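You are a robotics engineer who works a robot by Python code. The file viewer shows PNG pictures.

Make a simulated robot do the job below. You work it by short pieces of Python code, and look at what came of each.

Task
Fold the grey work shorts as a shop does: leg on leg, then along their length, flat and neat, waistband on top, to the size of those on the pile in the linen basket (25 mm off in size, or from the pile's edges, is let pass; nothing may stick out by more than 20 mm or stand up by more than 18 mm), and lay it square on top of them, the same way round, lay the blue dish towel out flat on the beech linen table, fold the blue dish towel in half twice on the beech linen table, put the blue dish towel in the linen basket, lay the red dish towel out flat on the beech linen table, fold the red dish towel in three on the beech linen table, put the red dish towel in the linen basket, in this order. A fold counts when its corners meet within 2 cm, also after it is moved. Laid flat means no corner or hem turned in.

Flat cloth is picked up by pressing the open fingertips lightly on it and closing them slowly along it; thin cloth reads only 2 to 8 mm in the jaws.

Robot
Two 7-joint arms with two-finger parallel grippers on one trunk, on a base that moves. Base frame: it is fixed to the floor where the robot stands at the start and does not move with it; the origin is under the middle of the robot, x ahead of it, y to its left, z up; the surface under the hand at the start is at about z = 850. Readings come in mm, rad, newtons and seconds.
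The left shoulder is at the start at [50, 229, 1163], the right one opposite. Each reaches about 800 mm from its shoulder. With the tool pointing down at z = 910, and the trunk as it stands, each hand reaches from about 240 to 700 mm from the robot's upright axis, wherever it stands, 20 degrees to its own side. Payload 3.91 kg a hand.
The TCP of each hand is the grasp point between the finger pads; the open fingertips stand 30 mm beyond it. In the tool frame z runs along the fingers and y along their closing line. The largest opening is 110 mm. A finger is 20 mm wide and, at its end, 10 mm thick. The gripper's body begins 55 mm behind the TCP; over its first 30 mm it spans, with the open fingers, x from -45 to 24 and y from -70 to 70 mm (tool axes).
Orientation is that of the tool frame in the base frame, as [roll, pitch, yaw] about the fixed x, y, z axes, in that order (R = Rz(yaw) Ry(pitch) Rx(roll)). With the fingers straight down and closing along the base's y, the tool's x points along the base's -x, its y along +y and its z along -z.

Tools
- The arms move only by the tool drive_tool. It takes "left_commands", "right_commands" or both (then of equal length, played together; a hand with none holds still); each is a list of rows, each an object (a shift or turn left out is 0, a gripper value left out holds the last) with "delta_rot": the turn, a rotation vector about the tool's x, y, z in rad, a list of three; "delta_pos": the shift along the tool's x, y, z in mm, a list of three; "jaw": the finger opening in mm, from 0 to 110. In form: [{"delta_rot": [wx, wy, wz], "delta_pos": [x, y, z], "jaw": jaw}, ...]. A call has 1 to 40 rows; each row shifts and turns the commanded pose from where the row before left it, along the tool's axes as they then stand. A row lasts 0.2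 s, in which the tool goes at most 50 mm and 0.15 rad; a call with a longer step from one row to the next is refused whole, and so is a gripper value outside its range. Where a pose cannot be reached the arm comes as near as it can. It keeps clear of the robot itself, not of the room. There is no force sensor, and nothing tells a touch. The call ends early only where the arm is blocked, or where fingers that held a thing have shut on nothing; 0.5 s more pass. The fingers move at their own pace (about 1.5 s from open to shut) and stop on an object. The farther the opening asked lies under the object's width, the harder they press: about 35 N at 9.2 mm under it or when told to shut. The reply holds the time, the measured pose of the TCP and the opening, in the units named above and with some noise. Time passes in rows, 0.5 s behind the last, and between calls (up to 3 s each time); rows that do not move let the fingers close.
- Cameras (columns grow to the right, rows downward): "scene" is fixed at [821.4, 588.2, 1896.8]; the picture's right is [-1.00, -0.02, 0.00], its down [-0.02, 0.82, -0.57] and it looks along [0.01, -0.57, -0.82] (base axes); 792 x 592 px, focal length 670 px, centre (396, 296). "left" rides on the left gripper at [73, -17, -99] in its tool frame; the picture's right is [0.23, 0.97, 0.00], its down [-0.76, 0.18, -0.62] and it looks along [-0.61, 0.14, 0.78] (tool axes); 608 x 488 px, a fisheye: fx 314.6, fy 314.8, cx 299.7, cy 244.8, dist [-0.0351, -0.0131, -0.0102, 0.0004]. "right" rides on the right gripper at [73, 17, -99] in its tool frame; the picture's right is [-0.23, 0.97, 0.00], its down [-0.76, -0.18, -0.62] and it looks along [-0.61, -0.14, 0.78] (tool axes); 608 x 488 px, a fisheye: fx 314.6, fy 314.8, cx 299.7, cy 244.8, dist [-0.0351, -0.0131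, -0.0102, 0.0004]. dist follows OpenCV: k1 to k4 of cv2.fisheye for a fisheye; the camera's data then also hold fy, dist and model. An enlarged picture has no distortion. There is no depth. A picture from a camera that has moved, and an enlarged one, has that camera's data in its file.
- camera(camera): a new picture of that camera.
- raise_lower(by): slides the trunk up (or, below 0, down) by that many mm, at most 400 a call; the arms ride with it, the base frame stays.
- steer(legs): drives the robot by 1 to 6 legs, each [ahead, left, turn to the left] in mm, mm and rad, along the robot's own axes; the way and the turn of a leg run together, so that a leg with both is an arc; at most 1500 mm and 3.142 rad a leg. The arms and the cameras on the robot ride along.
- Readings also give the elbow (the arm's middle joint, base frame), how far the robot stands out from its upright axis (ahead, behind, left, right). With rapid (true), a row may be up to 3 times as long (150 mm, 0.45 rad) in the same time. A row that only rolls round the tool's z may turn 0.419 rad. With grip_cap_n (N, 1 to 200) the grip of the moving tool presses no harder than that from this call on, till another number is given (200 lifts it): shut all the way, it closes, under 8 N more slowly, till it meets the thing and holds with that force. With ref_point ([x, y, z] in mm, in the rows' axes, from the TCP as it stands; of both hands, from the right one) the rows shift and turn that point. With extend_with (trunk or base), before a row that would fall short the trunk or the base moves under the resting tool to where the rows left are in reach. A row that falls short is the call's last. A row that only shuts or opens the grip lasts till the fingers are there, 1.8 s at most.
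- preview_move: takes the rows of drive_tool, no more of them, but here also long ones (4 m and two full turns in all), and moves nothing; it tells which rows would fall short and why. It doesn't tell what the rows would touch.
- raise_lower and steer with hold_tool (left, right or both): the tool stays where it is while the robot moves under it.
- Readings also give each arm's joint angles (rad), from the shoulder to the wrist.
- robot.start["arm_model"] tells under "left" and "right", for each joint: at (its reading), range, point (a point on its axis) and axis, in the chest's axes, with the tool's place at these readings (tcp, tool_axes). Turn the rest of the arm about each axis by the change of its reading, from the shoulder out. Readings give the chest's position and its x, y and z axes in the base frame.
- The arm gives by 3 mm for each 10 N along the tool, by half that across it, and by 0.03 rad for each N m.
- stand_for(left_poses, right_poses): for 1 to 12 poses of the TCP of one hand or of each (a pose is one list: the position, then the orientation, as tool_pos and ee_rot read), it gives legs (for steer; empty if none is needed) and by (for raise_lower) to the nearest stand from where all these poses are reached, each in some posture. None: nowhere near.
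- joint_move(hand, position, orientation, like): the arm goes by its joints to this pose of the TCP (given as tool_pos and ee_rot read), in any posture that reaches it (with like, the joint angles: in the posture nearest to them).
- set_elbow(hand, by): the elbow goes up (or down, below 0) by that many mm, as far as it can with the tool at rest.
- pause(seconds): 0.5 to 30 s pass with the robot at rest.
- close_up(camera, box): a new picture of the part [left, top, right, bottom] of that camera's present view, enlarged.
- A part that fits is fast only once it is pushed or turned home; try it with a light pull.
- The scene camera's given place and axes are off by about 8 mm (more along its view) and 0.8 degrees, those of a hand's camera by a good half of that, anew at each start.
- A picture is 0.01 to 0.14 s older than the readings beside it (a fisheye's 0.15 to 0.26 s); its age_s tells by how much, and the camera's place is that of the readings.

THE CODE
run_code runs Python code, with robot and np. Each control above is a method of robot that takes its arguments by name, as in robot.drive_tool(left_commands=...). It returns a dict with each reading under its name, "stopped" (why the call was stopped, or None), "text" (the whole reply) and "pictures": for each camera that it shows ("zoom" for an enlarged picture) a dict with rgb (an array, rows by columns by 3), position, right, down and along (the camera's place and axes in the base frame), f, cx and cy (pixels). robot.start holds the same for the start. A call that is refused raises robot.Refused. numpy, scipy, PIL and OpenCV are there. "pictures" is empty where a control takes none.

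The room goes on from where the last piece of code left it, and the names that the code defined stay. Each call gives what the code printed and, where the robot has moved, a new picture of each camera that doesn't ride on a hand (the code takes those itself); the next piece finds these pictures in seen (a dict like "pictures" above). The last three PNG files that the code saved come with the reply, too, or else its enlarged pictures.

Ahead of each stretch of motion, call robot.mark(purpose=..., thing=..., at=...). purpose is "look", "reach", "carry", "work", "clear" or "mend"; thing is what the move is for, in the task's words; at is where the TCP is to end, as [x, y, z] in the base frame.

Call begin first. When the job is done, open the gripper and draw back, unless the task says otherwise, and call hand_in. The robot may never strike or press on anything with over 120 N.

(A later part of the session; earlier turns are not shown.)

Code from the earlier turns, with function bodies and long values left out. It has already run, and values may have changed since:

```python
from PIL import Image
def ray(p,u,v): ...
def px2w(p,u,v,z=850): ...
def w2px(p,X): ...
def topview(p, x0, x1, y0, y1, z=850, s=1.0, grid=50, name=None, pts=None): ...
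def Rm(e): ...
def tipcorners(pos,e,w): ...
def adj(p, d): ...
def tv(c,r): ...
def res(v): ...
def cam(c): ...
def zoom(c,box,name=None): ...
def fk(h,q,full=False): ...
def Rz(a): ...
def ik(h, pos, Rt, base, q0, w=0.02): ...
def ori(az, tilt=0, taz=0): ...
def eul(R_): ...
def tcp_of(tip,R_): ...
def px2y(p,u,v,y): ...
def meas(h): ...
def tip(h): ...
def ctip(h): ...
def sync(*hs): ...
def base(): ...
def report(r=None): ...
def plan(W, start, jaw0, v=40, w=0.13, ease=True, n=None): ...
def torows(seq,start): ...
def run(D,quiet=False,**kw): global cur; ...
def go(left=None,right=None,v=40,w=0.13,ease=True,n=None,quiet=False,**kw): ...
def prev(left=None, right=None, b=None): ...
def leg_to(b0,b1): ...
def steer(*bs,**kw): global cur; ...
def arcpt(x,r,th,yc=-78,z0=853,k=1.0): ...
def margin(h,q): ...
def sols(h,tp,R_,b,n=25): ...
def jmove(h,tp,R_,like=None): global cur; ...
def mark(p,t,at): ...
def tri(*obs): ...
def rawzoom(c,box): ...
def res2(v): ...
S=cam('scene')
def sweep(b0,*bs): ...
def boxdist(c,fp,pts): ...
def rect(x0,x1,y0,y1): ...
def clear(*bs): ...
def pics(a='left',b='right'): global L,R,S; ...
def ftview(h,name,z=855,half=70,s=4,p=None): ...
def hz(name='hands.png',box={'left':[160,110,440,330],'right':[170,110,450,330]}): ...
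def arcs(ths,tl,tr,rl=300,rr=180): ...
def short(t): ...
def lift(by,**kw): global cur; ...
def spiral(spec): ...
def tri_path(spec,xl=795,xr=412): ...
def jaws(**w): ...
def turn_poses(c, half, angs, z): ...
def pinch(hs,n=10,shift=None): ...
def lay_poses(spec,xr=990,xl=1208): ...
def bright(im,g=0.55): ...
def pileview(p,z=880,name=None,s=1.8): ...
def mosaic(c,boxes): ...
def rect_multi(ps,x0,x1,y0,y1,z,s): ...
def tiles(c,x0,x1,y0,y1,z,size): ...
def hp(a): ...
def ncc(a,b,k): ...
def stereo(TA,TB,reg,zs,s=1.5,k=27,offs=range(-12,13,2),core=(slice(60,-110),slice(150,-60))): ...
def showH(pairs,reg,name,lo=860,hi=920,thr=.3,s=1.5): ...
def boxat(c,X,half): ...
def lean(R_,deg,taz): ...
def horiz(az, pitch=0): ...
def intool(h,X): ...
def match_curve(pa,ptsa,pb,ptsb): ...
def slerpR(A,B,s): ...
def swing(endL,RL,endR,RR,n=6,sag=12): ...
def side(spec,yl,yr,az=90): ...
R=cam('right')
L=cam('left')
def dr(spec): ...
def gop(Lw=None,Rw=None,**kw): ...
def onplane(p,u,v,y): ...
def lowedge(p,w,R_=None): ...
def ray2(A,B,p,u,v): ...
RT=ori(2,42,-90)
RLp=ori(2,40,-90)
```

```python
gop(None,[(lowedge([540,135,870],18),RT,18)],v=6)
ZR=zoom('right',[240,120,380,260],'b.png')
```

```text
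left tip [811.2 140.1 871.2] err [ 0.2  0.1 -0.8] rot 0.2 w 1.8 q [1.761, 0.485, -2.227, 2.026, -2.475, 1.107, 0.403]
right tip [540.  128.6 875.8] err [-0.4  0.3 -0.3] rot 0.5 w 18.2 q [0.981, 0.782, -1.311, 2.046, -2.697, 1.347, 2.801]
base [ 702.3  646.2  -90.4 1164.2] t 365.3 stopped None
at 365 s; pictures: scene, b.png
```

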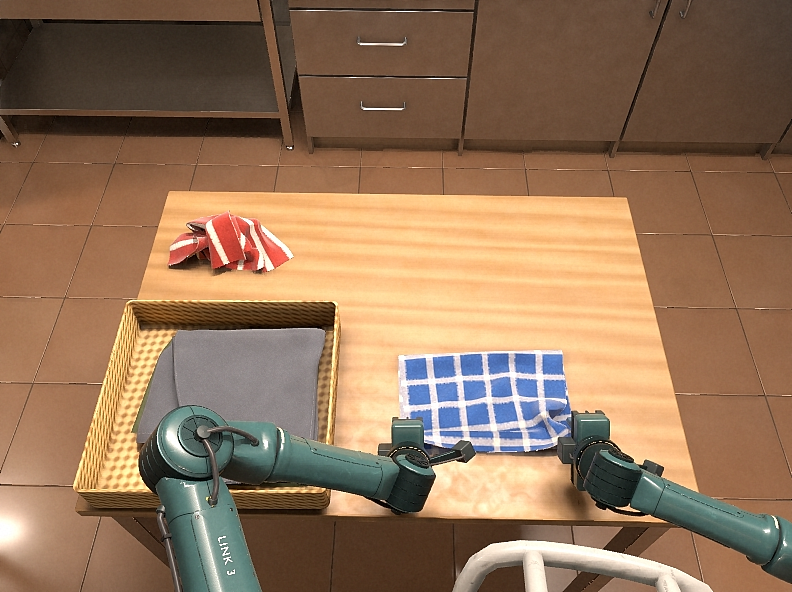

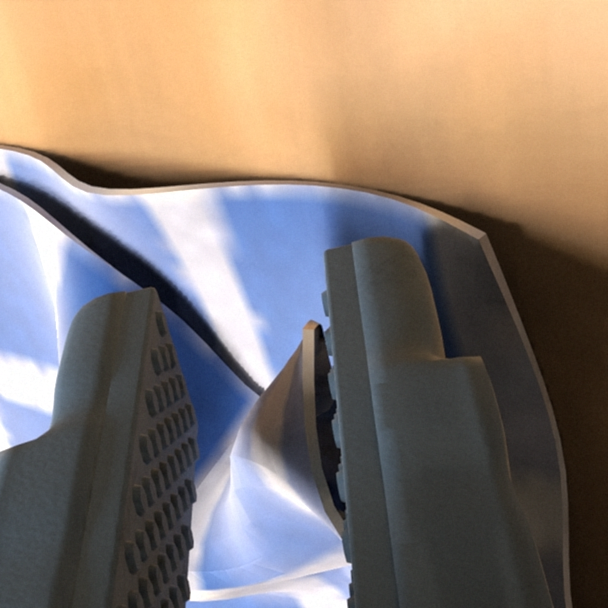

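```python
gop(None,[(lowedge([542,134,870],0),RT,0)],n=3,ease=False,quiet=True)
jaws(right=0); report()
pics()
ZR=zoom('right',[200,100,400,300],'b.png'); ZS=zoom('scene',[380,320,610,480],'zs.png')
```

```text
left tip [811.2 140.1 871.2] err [ 0.2  0.1 -0.8] rot 0.2 w 1.8 q [1.761, 0.485, -2.227, 2.026, -2.475, 1.107, 0.403]
right tip [542.  133.8 869.8] err [-0.  -0.2 -0.2] rot 0.1 w 1.8 q [0.963, 0.78, -1.321, 2.056, -2.731, 1.353, 2.817]
base [ 702.3  646.2  -90.4 1164.2] t 366.5 stopped None
at 367 s; pictures: scene, hands.png, b.png, zs.png
```

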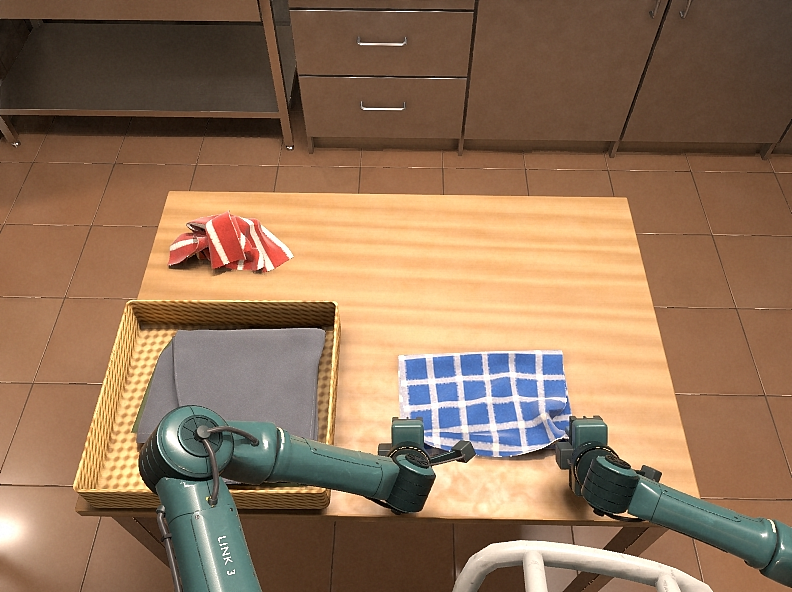

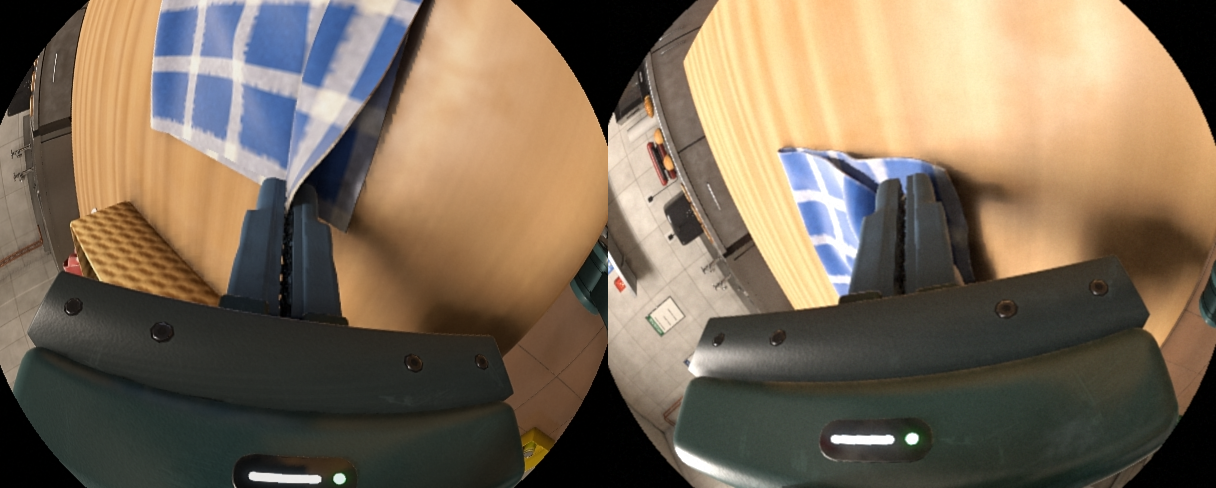

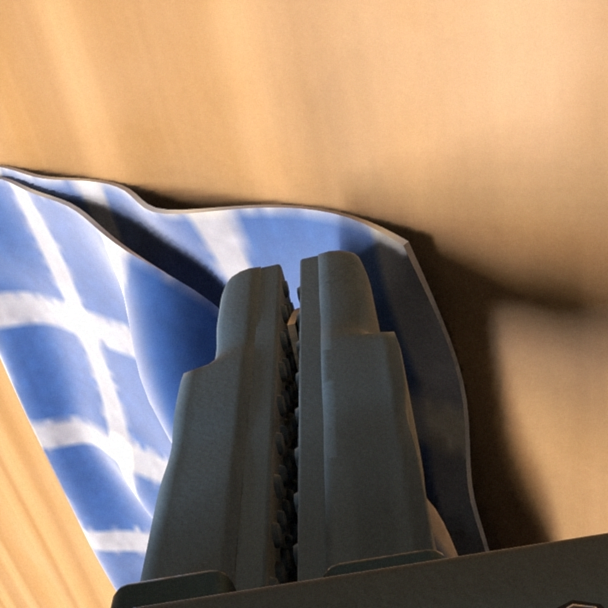

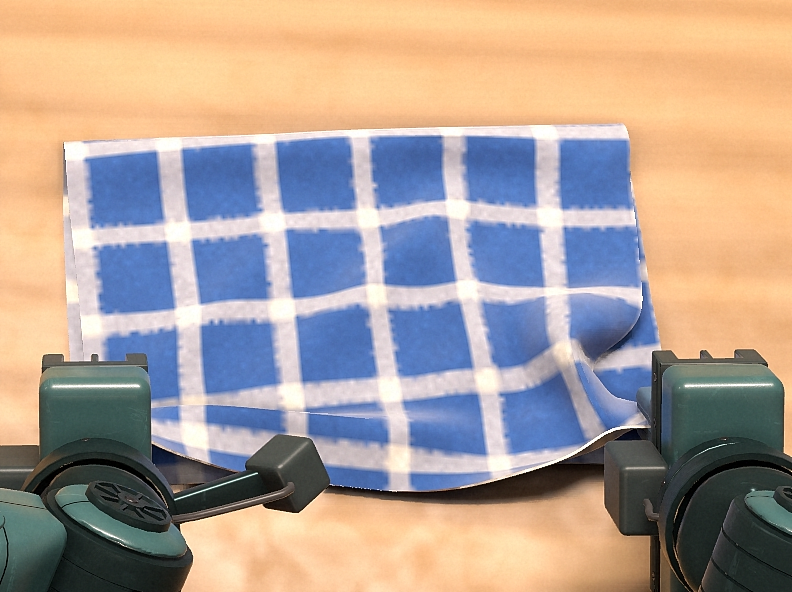

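```python
mark('work','blue dish towel',[674,-90,1057])
def arc(spec,xl=813,xr=537):
    Lw=[([xl,y,z],ori(2,t,-90),0) for y,z,t in spec]
    Rw=[]
    for y,z,t in spec:
        d=np.array([y+41,z-853.]); d/=np.linalg.norm(d)
        Rw.append(([xr,y-9+8*d[0],z+8*d[1]],ori(2,t,-90),0))
    return Lw,Rw
Lw,Rw=arc([(128,915,38),(85,975,34),(20,1018,30),(-50,1036,28),(-108,1030,28)])
gop(Lw,Rw,v=26)
pics()
ZS=zoom('scene',[370,230,620,470],'zs.png')
```

```text
NOT RUN right hand would fall short: row 5 (row 5: the arm is stretched; short by 10.0 mm and 0.0 rad
at 367 s; pictures: scene, hands.png, zs.png
```

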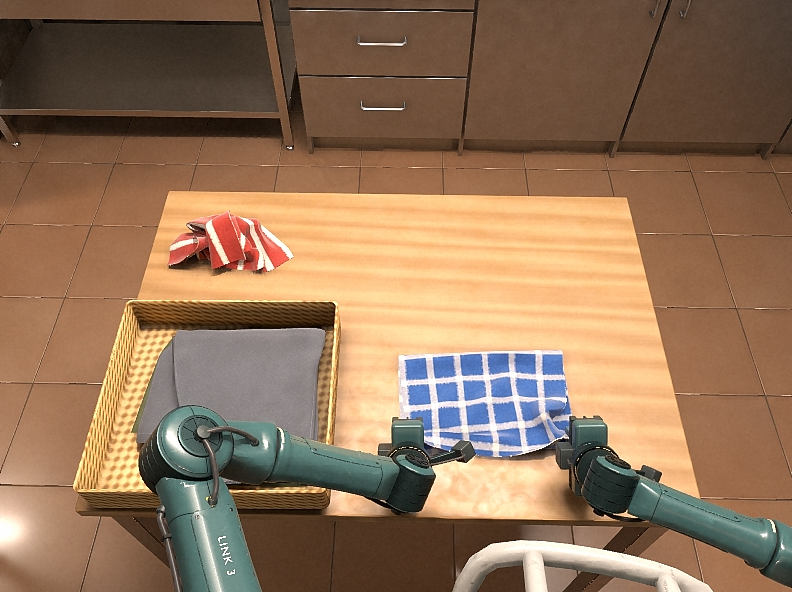

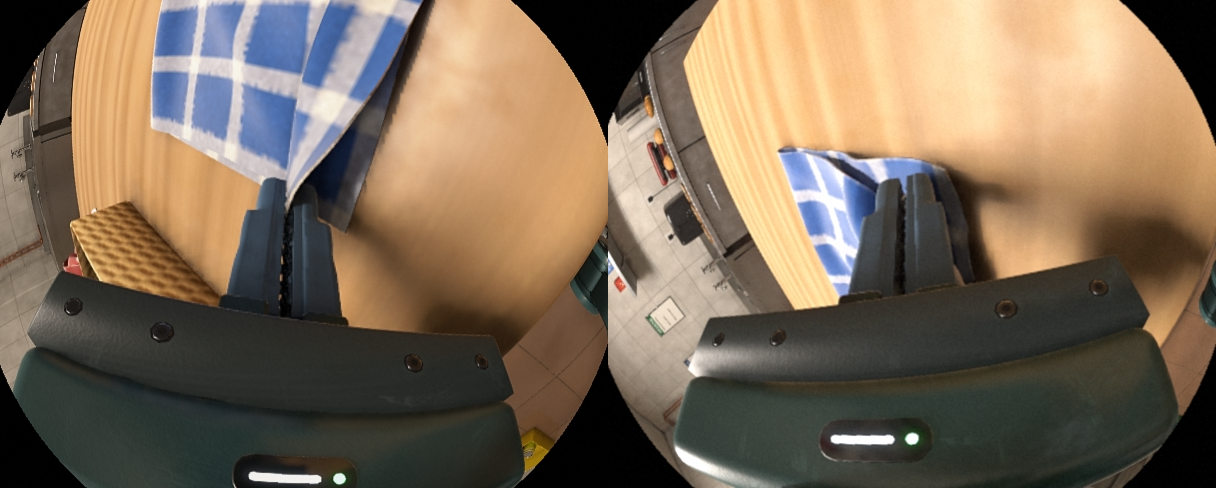

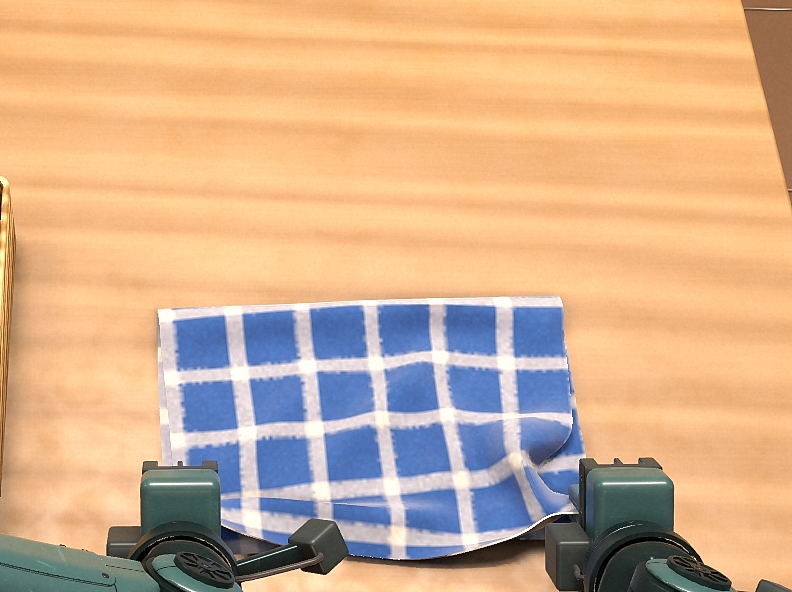

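```python
Lw,Rw=arc([(128,915,40),(85,975,40),(20,1018,40),(-50,1034,40),(-105,1026,42)])
gop(Lw,Rw,v=26)
pics()
ZS=zoom('scene',[370,230,620,470],'zs.png')
```

```text
left tip [ 813.1 -104.2 1025.7] err [ 0.1  0.8 -0.3] rot 0.2 w 1.8 q [1.799, 0.209, -1.995, 0.916, -1.703, 0.871, -0.665]
right tip [ 536.4 -116.8 1033.4] err [-0.6  0.  -0.1] rot 0.3 w 1.8 q [1.459, 0.269, -1.15, 0.857, -2.29, 1.154, 2.096]
base [ 702.3  646.2  -90.4 1164.3] t 370.1 stopped None
at 370 s; pictures: scene, hands.png, zs.png
```

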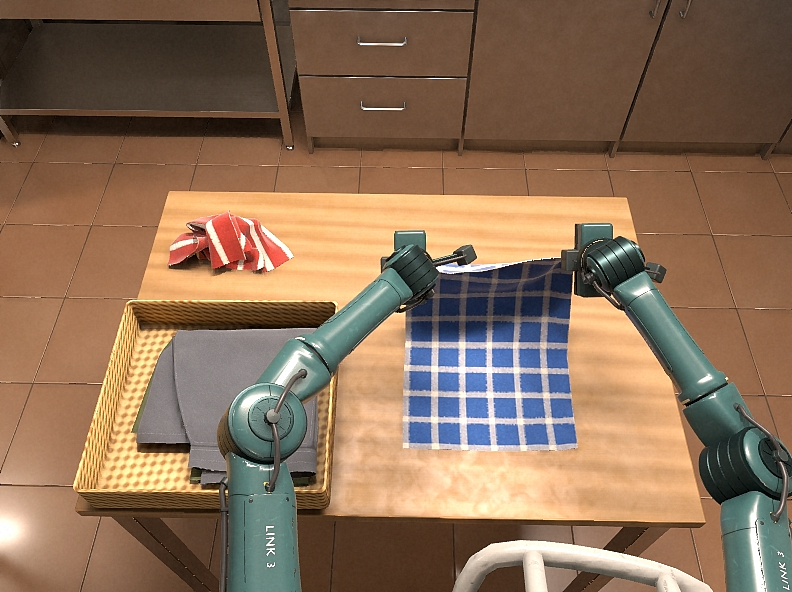

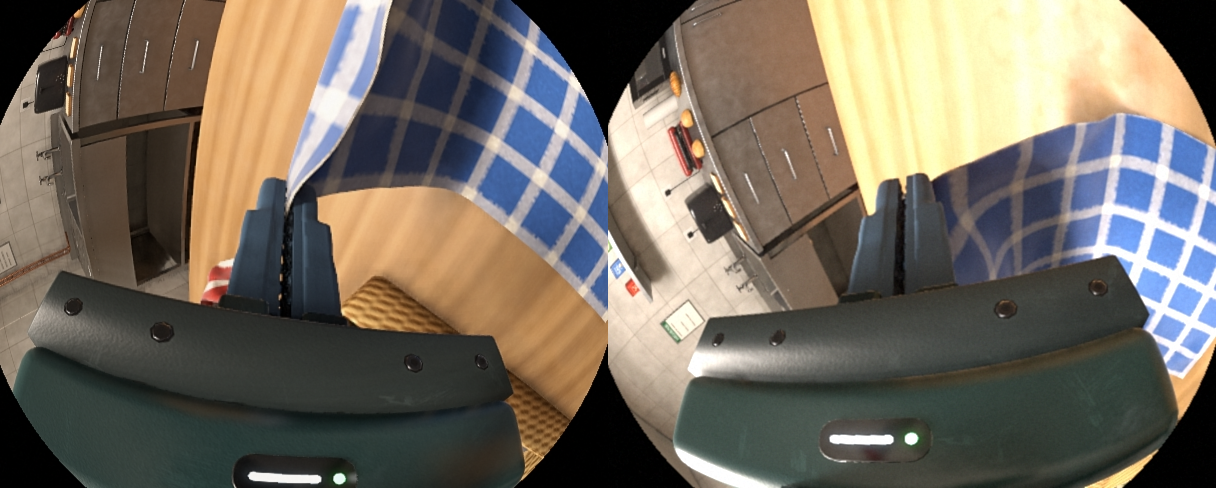

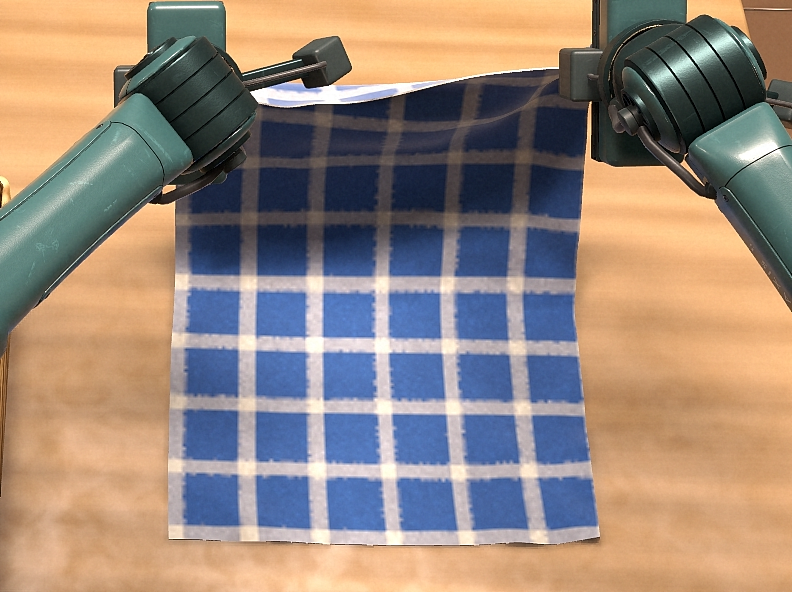

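```python
BL=px2w(ZS,168,540,852.);BR=px2w(ZS,600,539,855.); print(BL,BR)
xl=BL[0]-5; xr=BR[0]+7; yl=BL[1]; yr=BR[1]
def arc2(spec):
    Lw=[];Rw=[]
    for y,z,t in spec:
        d=np.array([y+203,z-853.]); d/=np.linalg.norm(d)
        Lw.append(([xl,yl+y,z],ori(1,t,-90),0)); Rw.append(([xr,yr+y+8*d[0],z+8*d[1]],ori(1,t,-90),0))
    return Lw,Rw
Lw,Rw=arc2([(-200,1024,40),(-140,1004,40),(-80,962,40),(-42,912,40),(-26,880,40)])
mark('work','blue dish towel',[671,155,893])
gop(Lw,Rw,v=22)
pics()
ZS=zoom('scene',[370,310,620,480],'zs.png')
```

```text
[816.607 155.314 852.   ] [526.93  151.475 855.   ]
left tip [811.4 128.7 880.6] err [-0.2 -0.6  0.6] rot 0.4 w 1.8 q [1.792, 0.473, -2.229, 1.993, -2.426, 1.082, 0.358]
right tip [533.6 133.9 880.8] err [-0.3  0.5 -0.4] rot 0.2 w 1.8 q [0.988, 0.801, -1.295, 2.063, -2.649, 1.367, 2.798]
base [ 702.4  646.3  -90.4 1165.2] t 374.7 stopped None
at 375 s; pictures: scene, hands.png, zs.png
```

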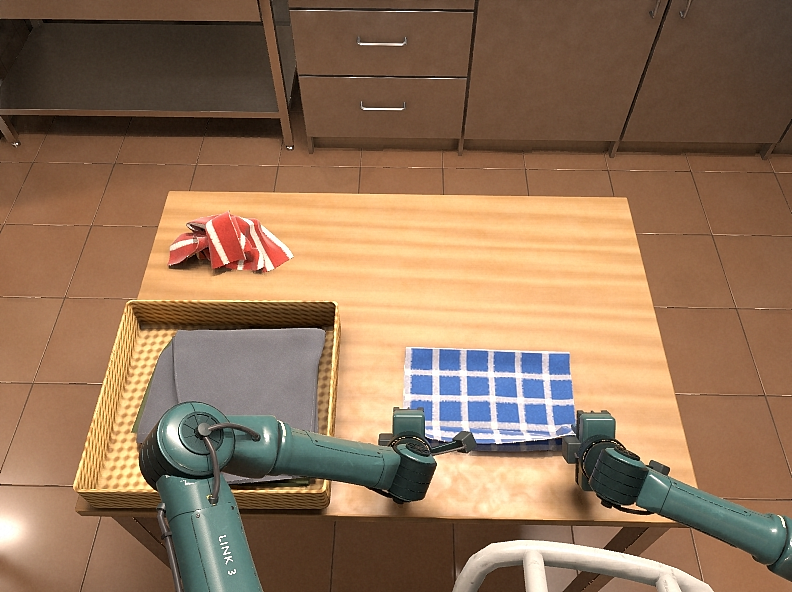

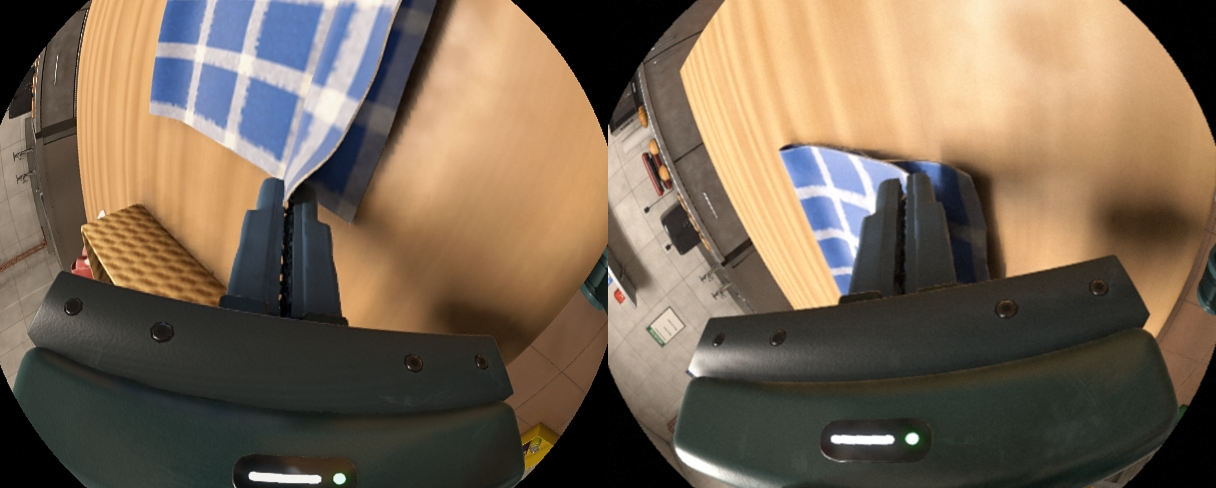

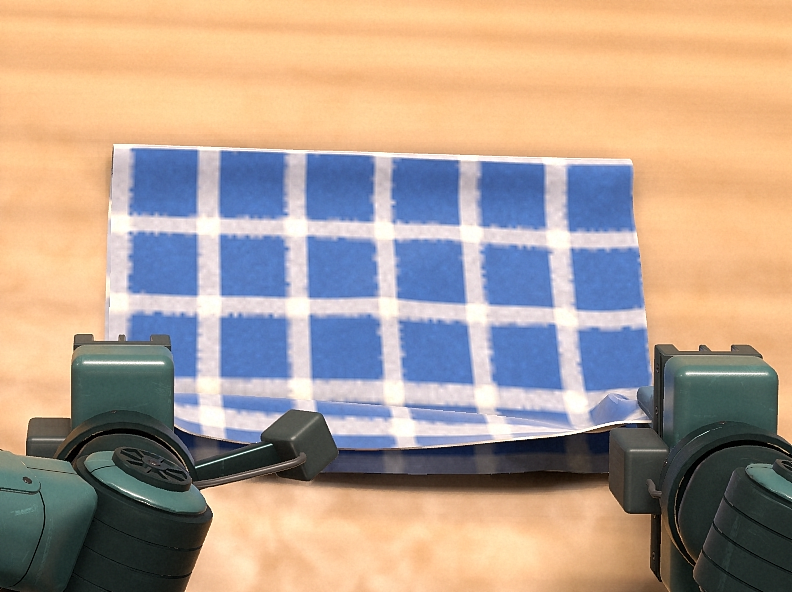

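```python
for q,z in(((113,144),858),((632,160),858),((209,225),854),((557,236),854),((209,305),854),((565,319),854),((300,472),853),((570,473),854)):
    print(q,px2w(ZS,*q,z))
a=topview(L,700,900,20,220,z=852,s=3,grid=20); b=topview(R,480,680,20,220,z=854,s=3,grid=20)
Image.fromarray(np.hstack([a,b])).save('tt.png')
```

```text
(113, 144) [812.888 -37.742 858.   ]
(632, 160) [516.576 -31.566 858.   ]
(209, 225) [758.586  11.949 854.   ]
(557, 236) [563.996  16.005 854.   ]
(209, 305) [759.542  61.68  854.   ]
(565, 319) [565.468  67.213 854.   ]
(300, 472) [713.822 157.003 853.   ]
(570, 473) [573.147 155.84  854.   ]
at 375 s; pictures: tt.png
```

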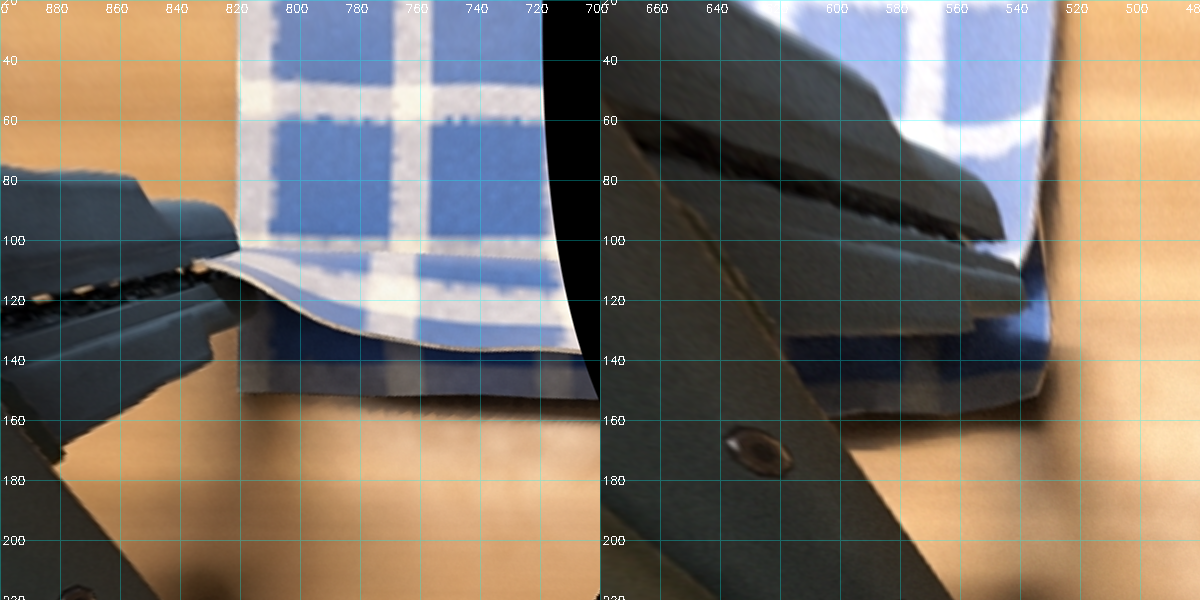

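```python
mark('mend','blue dish towel',[671,155,893])
yl,yr=155.,153.
Lw,Rw=arc2([(-45,915,40),(-90,968,40),(-160,1008,40),(-225,1014,42),(-262,998,44)])
L2,R2=arc2([(-215,998,42),(-150,982,40),(-90,945,40),(-52,905,40),(-36,884,40)])
gop(Lw+L2,Rw+R2,v=26)
pics()
ZS=zoom('scene',[370,310,620,480],'zs.png')
```

```text
left tip [811.6 118.7 885.3] err [-0.  -0.3  1.3] rot 0.2 w 1.8 q [1.808, 0.475, -2.225, 1.963, -2.395, 1.049, 0.319]
right tip [533.7 125.  885.5] err [-0.2  0.1  0.1] rot 0.4 w 1.8 q [1.005, 0.796, -1.281, 2.037, -2.62, 1.354, 2.773]
base [ 702.4  646.1  -90.4 1163.8] t 380.7 stopped None
at 381 s; pictures: scene, hands.png, zs.png
```

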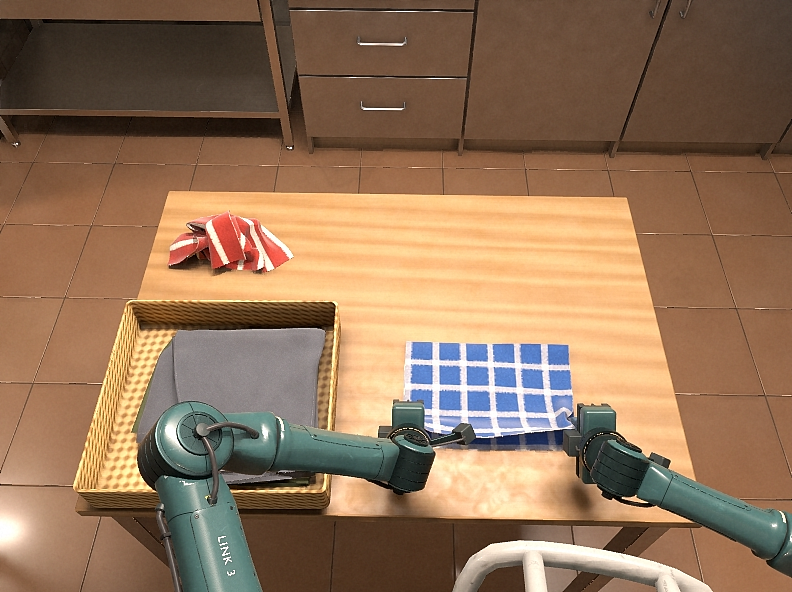

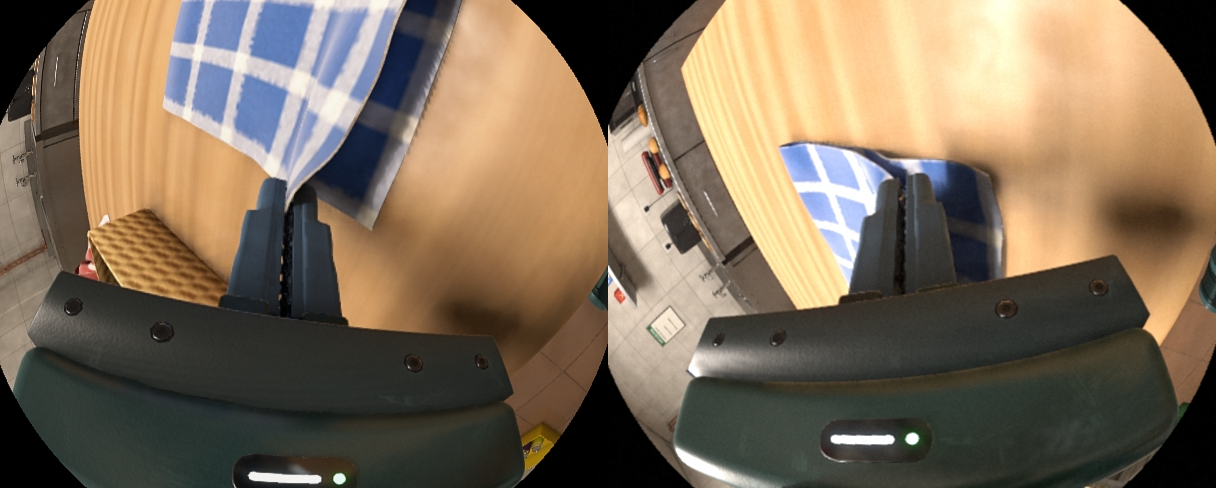

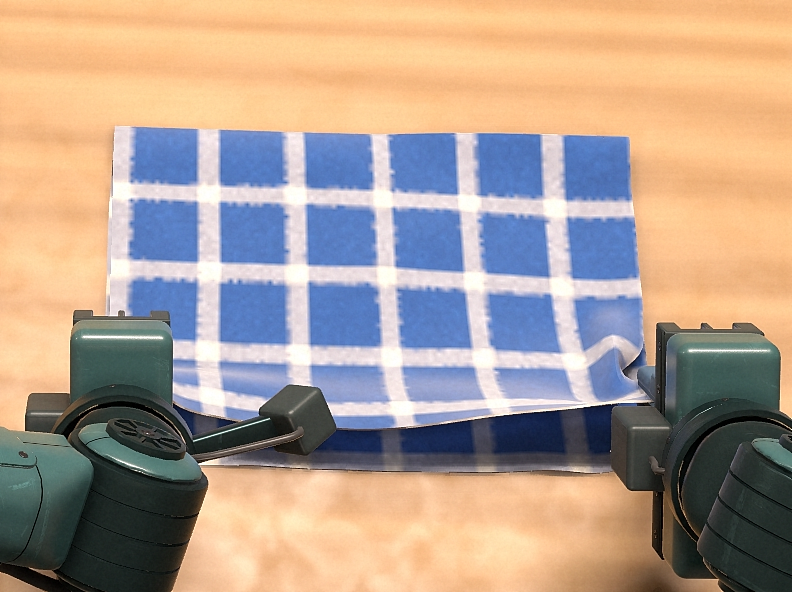

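```python
for q,z in(((114,126),858),((630,137),858),((209,194),855),((554,206),855),((209,273),855),((561,286),855),((220,465),853),((570,473),854)):
    print(q,px2w(ZS,*q,z))
a=topview(L,700,900,-60,180,z=852,s=2.5,grid=20); b=topview(R,480,680,-60,180,z=854,s=2.5,grid=20)
Image.fromarray(np.hstack([a,b])).save('tt.png')
```

```text
(114, 126) [812.394 -49.832 858.   ]
(630, 137) [515.668 -46.885 858.   ]
(209, 194) [758.262  -7.42  855.   ]
(554, 206) [563.751  -2.588 855.   ]
(209, 273) [759.224  42.601 855.   ]
(561, 286) [565.586  47.686 855.   ]
(220, 465) [755.509 153.773 853.   ]
(570, 473) [573.147 155.84  854.   ]
at 381 s; pictures: tt.png
```

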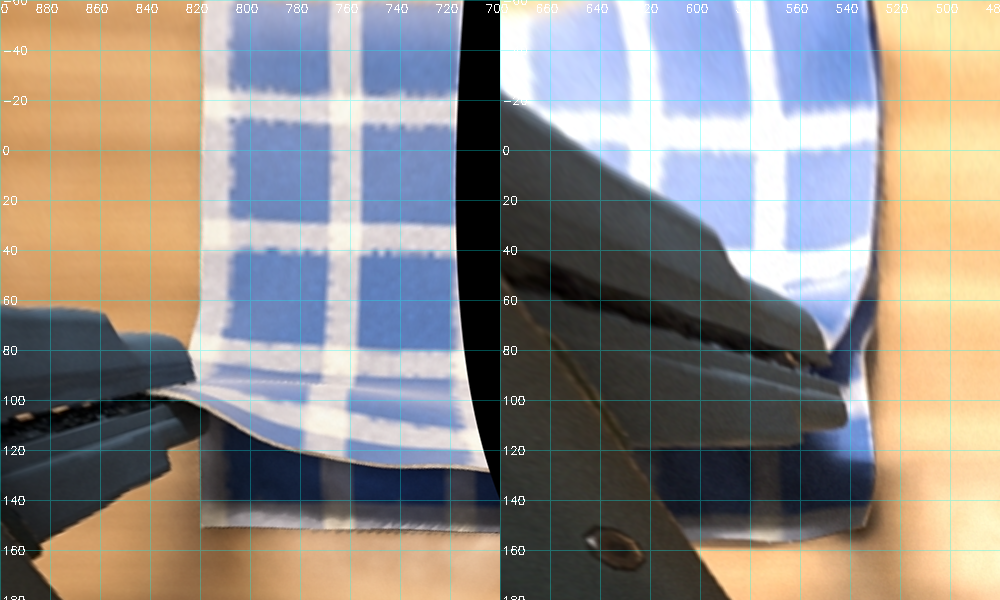

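```python
RP=ori(1,40,-90)
mark('work','blue dish towel',[672,156,892])
gop([([811.5,131,869],RP,0)],[([533,143,870],RP,0)],v=12)
mark('clear','blue dish towel',[672,190,940])
jaws(left=12,right=12)
gop([([812,150,880],RP,14),([812,178,915],RP,24)],[([532,160,880],RP,14),([532,182,915],RP,24)],v=18)
pics()
ZS=zoom('scene',[370,310,620,480],'zs.png')
```

```text
left tip [811.3 130.9 870. ] err [-0.2 -0.1  1. ] rot 0.2 w 1.8 q [1.78, 0.464, -2.251, 1.988, -2.452, 1.065, 0.379]
right tip [532.8 142.9 870.5] err [-0.2 -0.1  0.5] rot 0.2 w 1.8 q [0.958, 0.813, -1.302, 2.082, -2.681, 1.36, 2.812]
base [ 702.2  646.2  -90.4 1164.5] t 381.9 stopped None
left tip [812.1 178.6 914.7] err [ 0.1  0.6 -0.3] rot 0.2 w 23.9 q [1.88, 0.522, -2.199, 2.21, -2.388, 1.203, 0.419]
right tip [532.  181.7 915. ] err [-0.  -0.3  0. ] rot 0.2 w 23.9 q [1.007, 0.871, -1.265, 2.278, -2.606, 1.506, 2.852]
base [ 702.2  646.2  -90.4 1163.7] t 384.9 stopped None
at 385 s; pictures: scene, hands.png, zs.png
```

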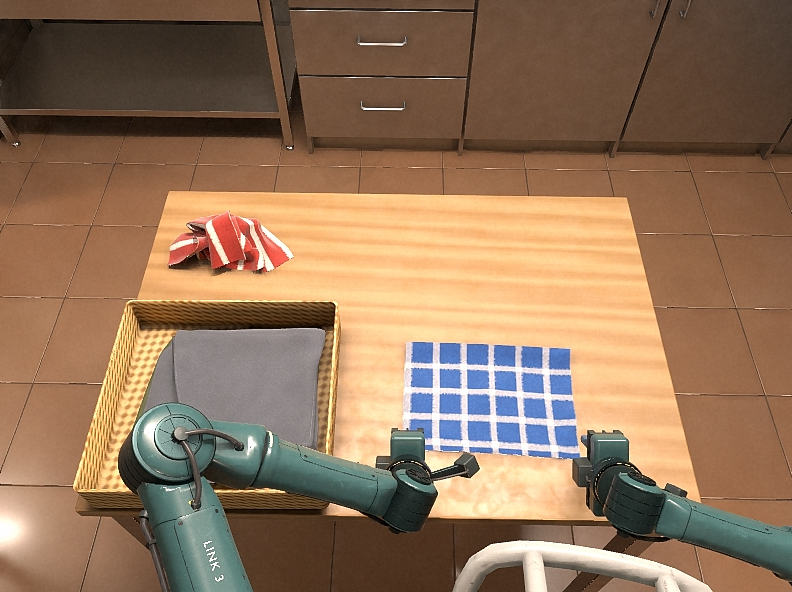

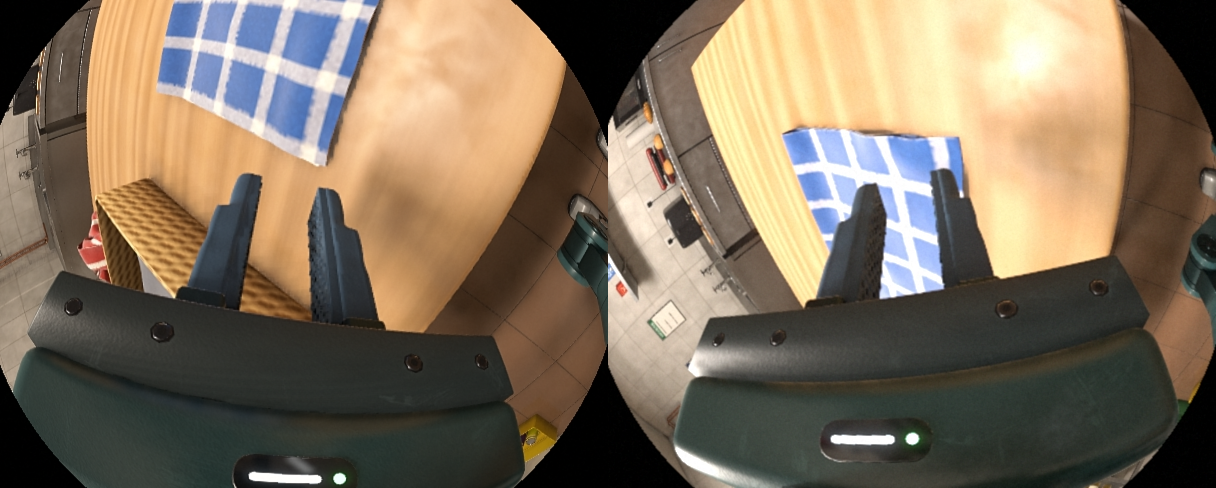

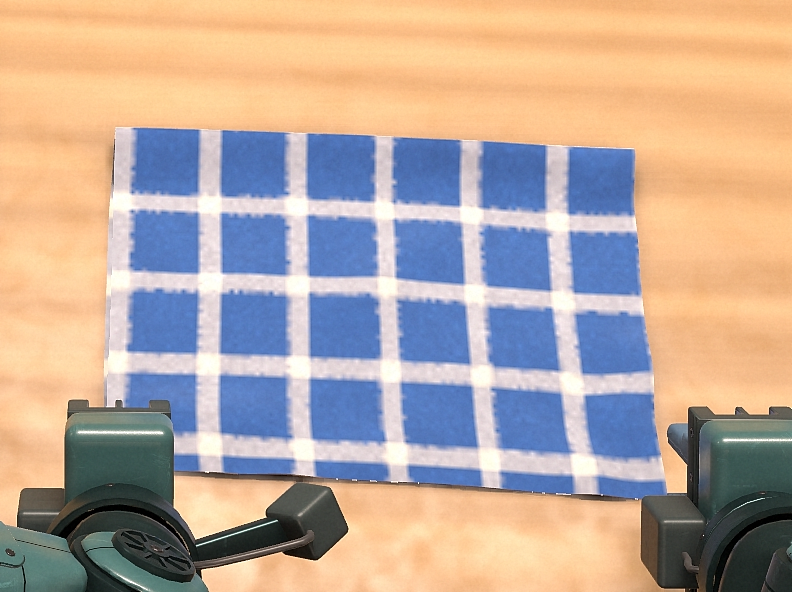

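```python
a=zoom('right',[270,95,380,205],None); b=zoom('left',[270,85,380,195],None)
Image.fromarray(np.hstack([b['rgb'],a['rgb']])).save('tt.png')
ZS2=zoom('scene',[510,410,600,470],'zs.png')
topview(S,480,860,-90,200,z=855,s=2.5,grid=20,name='top.png');
```

```text
at 385 s; pictures: tt.png, zs.png, top.png
```

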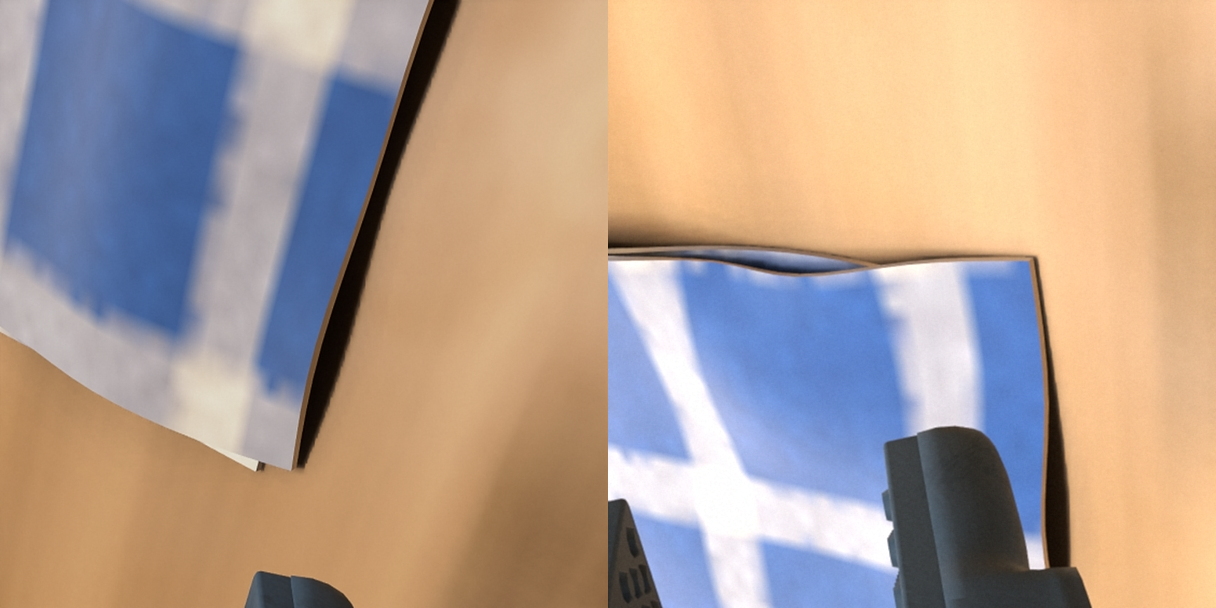

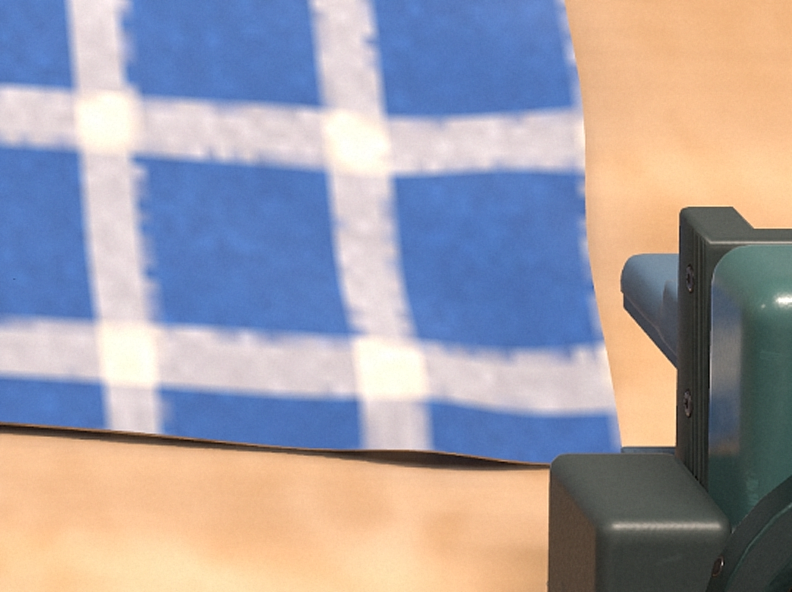

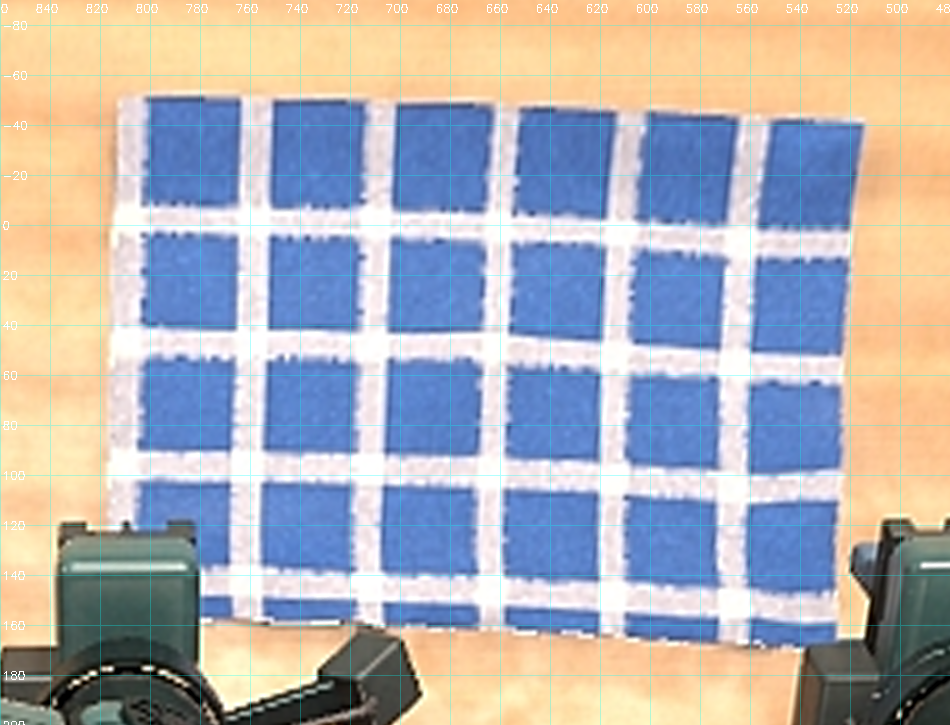

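```python
PN=np.array([669.8,137.]); PF=np.array([663.8,-25.]); AZ=88
b=base()
for bx,by in((702,530),(680,530),(660,540)):
  for ln in(0,4,7):
    RLn=lean(ori(AZ),ln,-92); RRn=lean(ori(AZ),ln,88)
    Lw=[([740,160,930],lean(ori(45),15,-90),50),([*PN,880],RLn,50),([*PN,852],RLn,50)]
    Rw=[([600,60,930],lean(ori(45),15,-90),50),([*PF,880],RRn,50),([*PF,852],RRn,50)]
    print(bx,by,ln,short(prev(Lw,Rw,b=[bx,by,-90.4])))
```

```text
702 530 0 every row is in reach
702 530 4 every row is in reach
702 530 7 every row is in reach
680 530 0 every row is in reach
680 530 4 every row is in reach
680 530 7 every row is in reach
660 540 0 every row is in reach
660 540 4 every row is in reach
660 540 7 every row is in reach
at 385 s; pictures: scene
```

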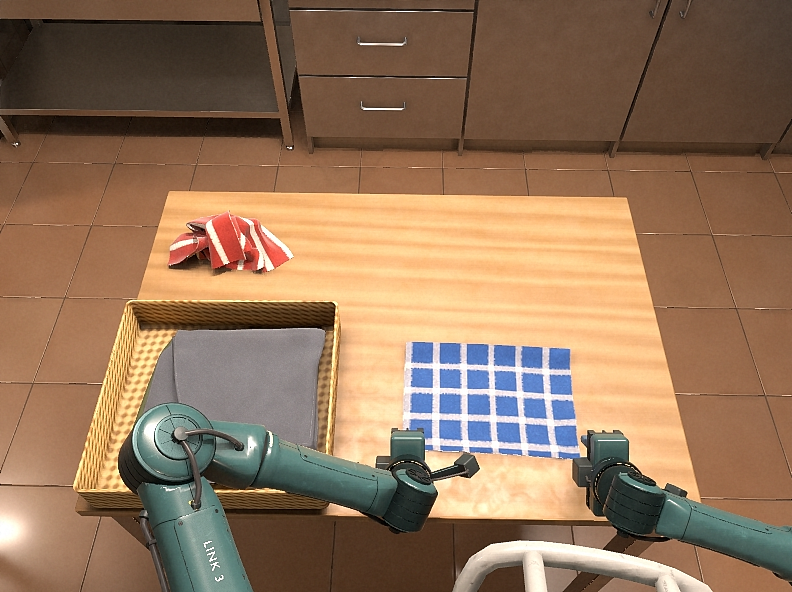

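```python
for sep in(162,155,150,140,130,120):
    Lw=[([740,160,930],lean(ori(45),15,-90),50),([*PN,880],ori(AZ),50),([*PN,852],ori(AZ),50)]
    Rw=[([600,40,930],lean(ori(45),15,-90),50),([664,137-sep,880],ori(AZ),50),([664,137-sep,852],ori(AZ),50)]
    print(sep,short(prev(Lw,Rw,b=[690,530,-90.4])))
```

```text
162 every row is in reach
155 every row is in reach
150 every row is in reach
140 every row is in reach
130 every row is in reach
120 every row is in reach
at 385 s; pictures: scene
```

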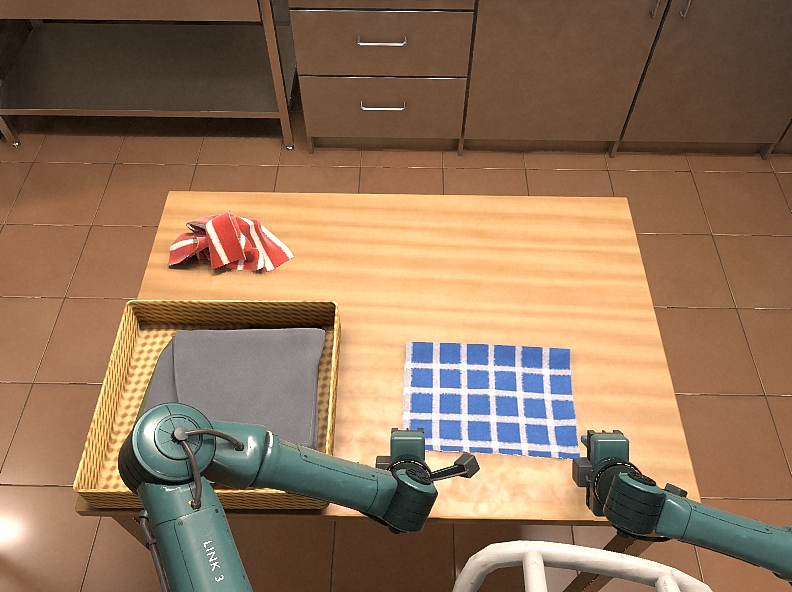

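```python
mark('reach','blue dish towel',[667,56,882])
steer((695,535,-90.4))
RLn=lean(ori(AZ),2,-92); RRn=lean(ori(AZ),2,88)
Lw=[([745,120,935],lean(ori(45),18,-90),40),([*PN,905],RLn,50),([*PN,880],RLn,50)]
Rw=[([575,0,935],lean(ori(45),18,-90),40),([*PF,905],RRn,50),([*PF,880],RRn,50)]
gop(Lw,Rw,v=36,w=0.14)
pics()
a=topview(L,500,840,-70,190,z=855,s=2,grid=20,pts=[PN,PF]); b=topview(R,500,840,-70,190,z=856,s=2,grid=20,pts=[PN,PF])
Image.fromarray(np.hstack([a,b])).save('tt.png')
```

```text
left tip [805.3  64.5 913.6] err [0. 0. 0.] rot 0.0 w 23.9 q [1.881, 0.524, -2.199, 2.206, -2.384, 1.201, 0.415]
right tip [525.4  68.4 913.6] err [0. 0. 0.] rot 0.0 w 23.9 q [1.007, 0.871, -1.265, 2.278, -2.604, 1.506, 2.852]
base [ 695.8  532.4  -90.4 1163.8] t 385.9 stopped None
[490.0, 300.0, 440.0, 520.0]
left tip [670.4 139.  880.7] err [0.6 2.  0.7] rot 0.1 w 50.8 q [1.611, 0.19, -1.81, 1.733, -1.607, 1.332, 1.52]
right tip [663.7 -23.2 882. ] err [-0.1  1.8  2. ] rot 0.2 w 49.2 q [1.363, 0.108, -1.389, 0.986, -1.805, 1.606, 0.887]
base [ 695.8  535.   -90.4 1163. ] t 389.4 stopped None
at 389 s; pictures: scene, hands.png, tt.png
```

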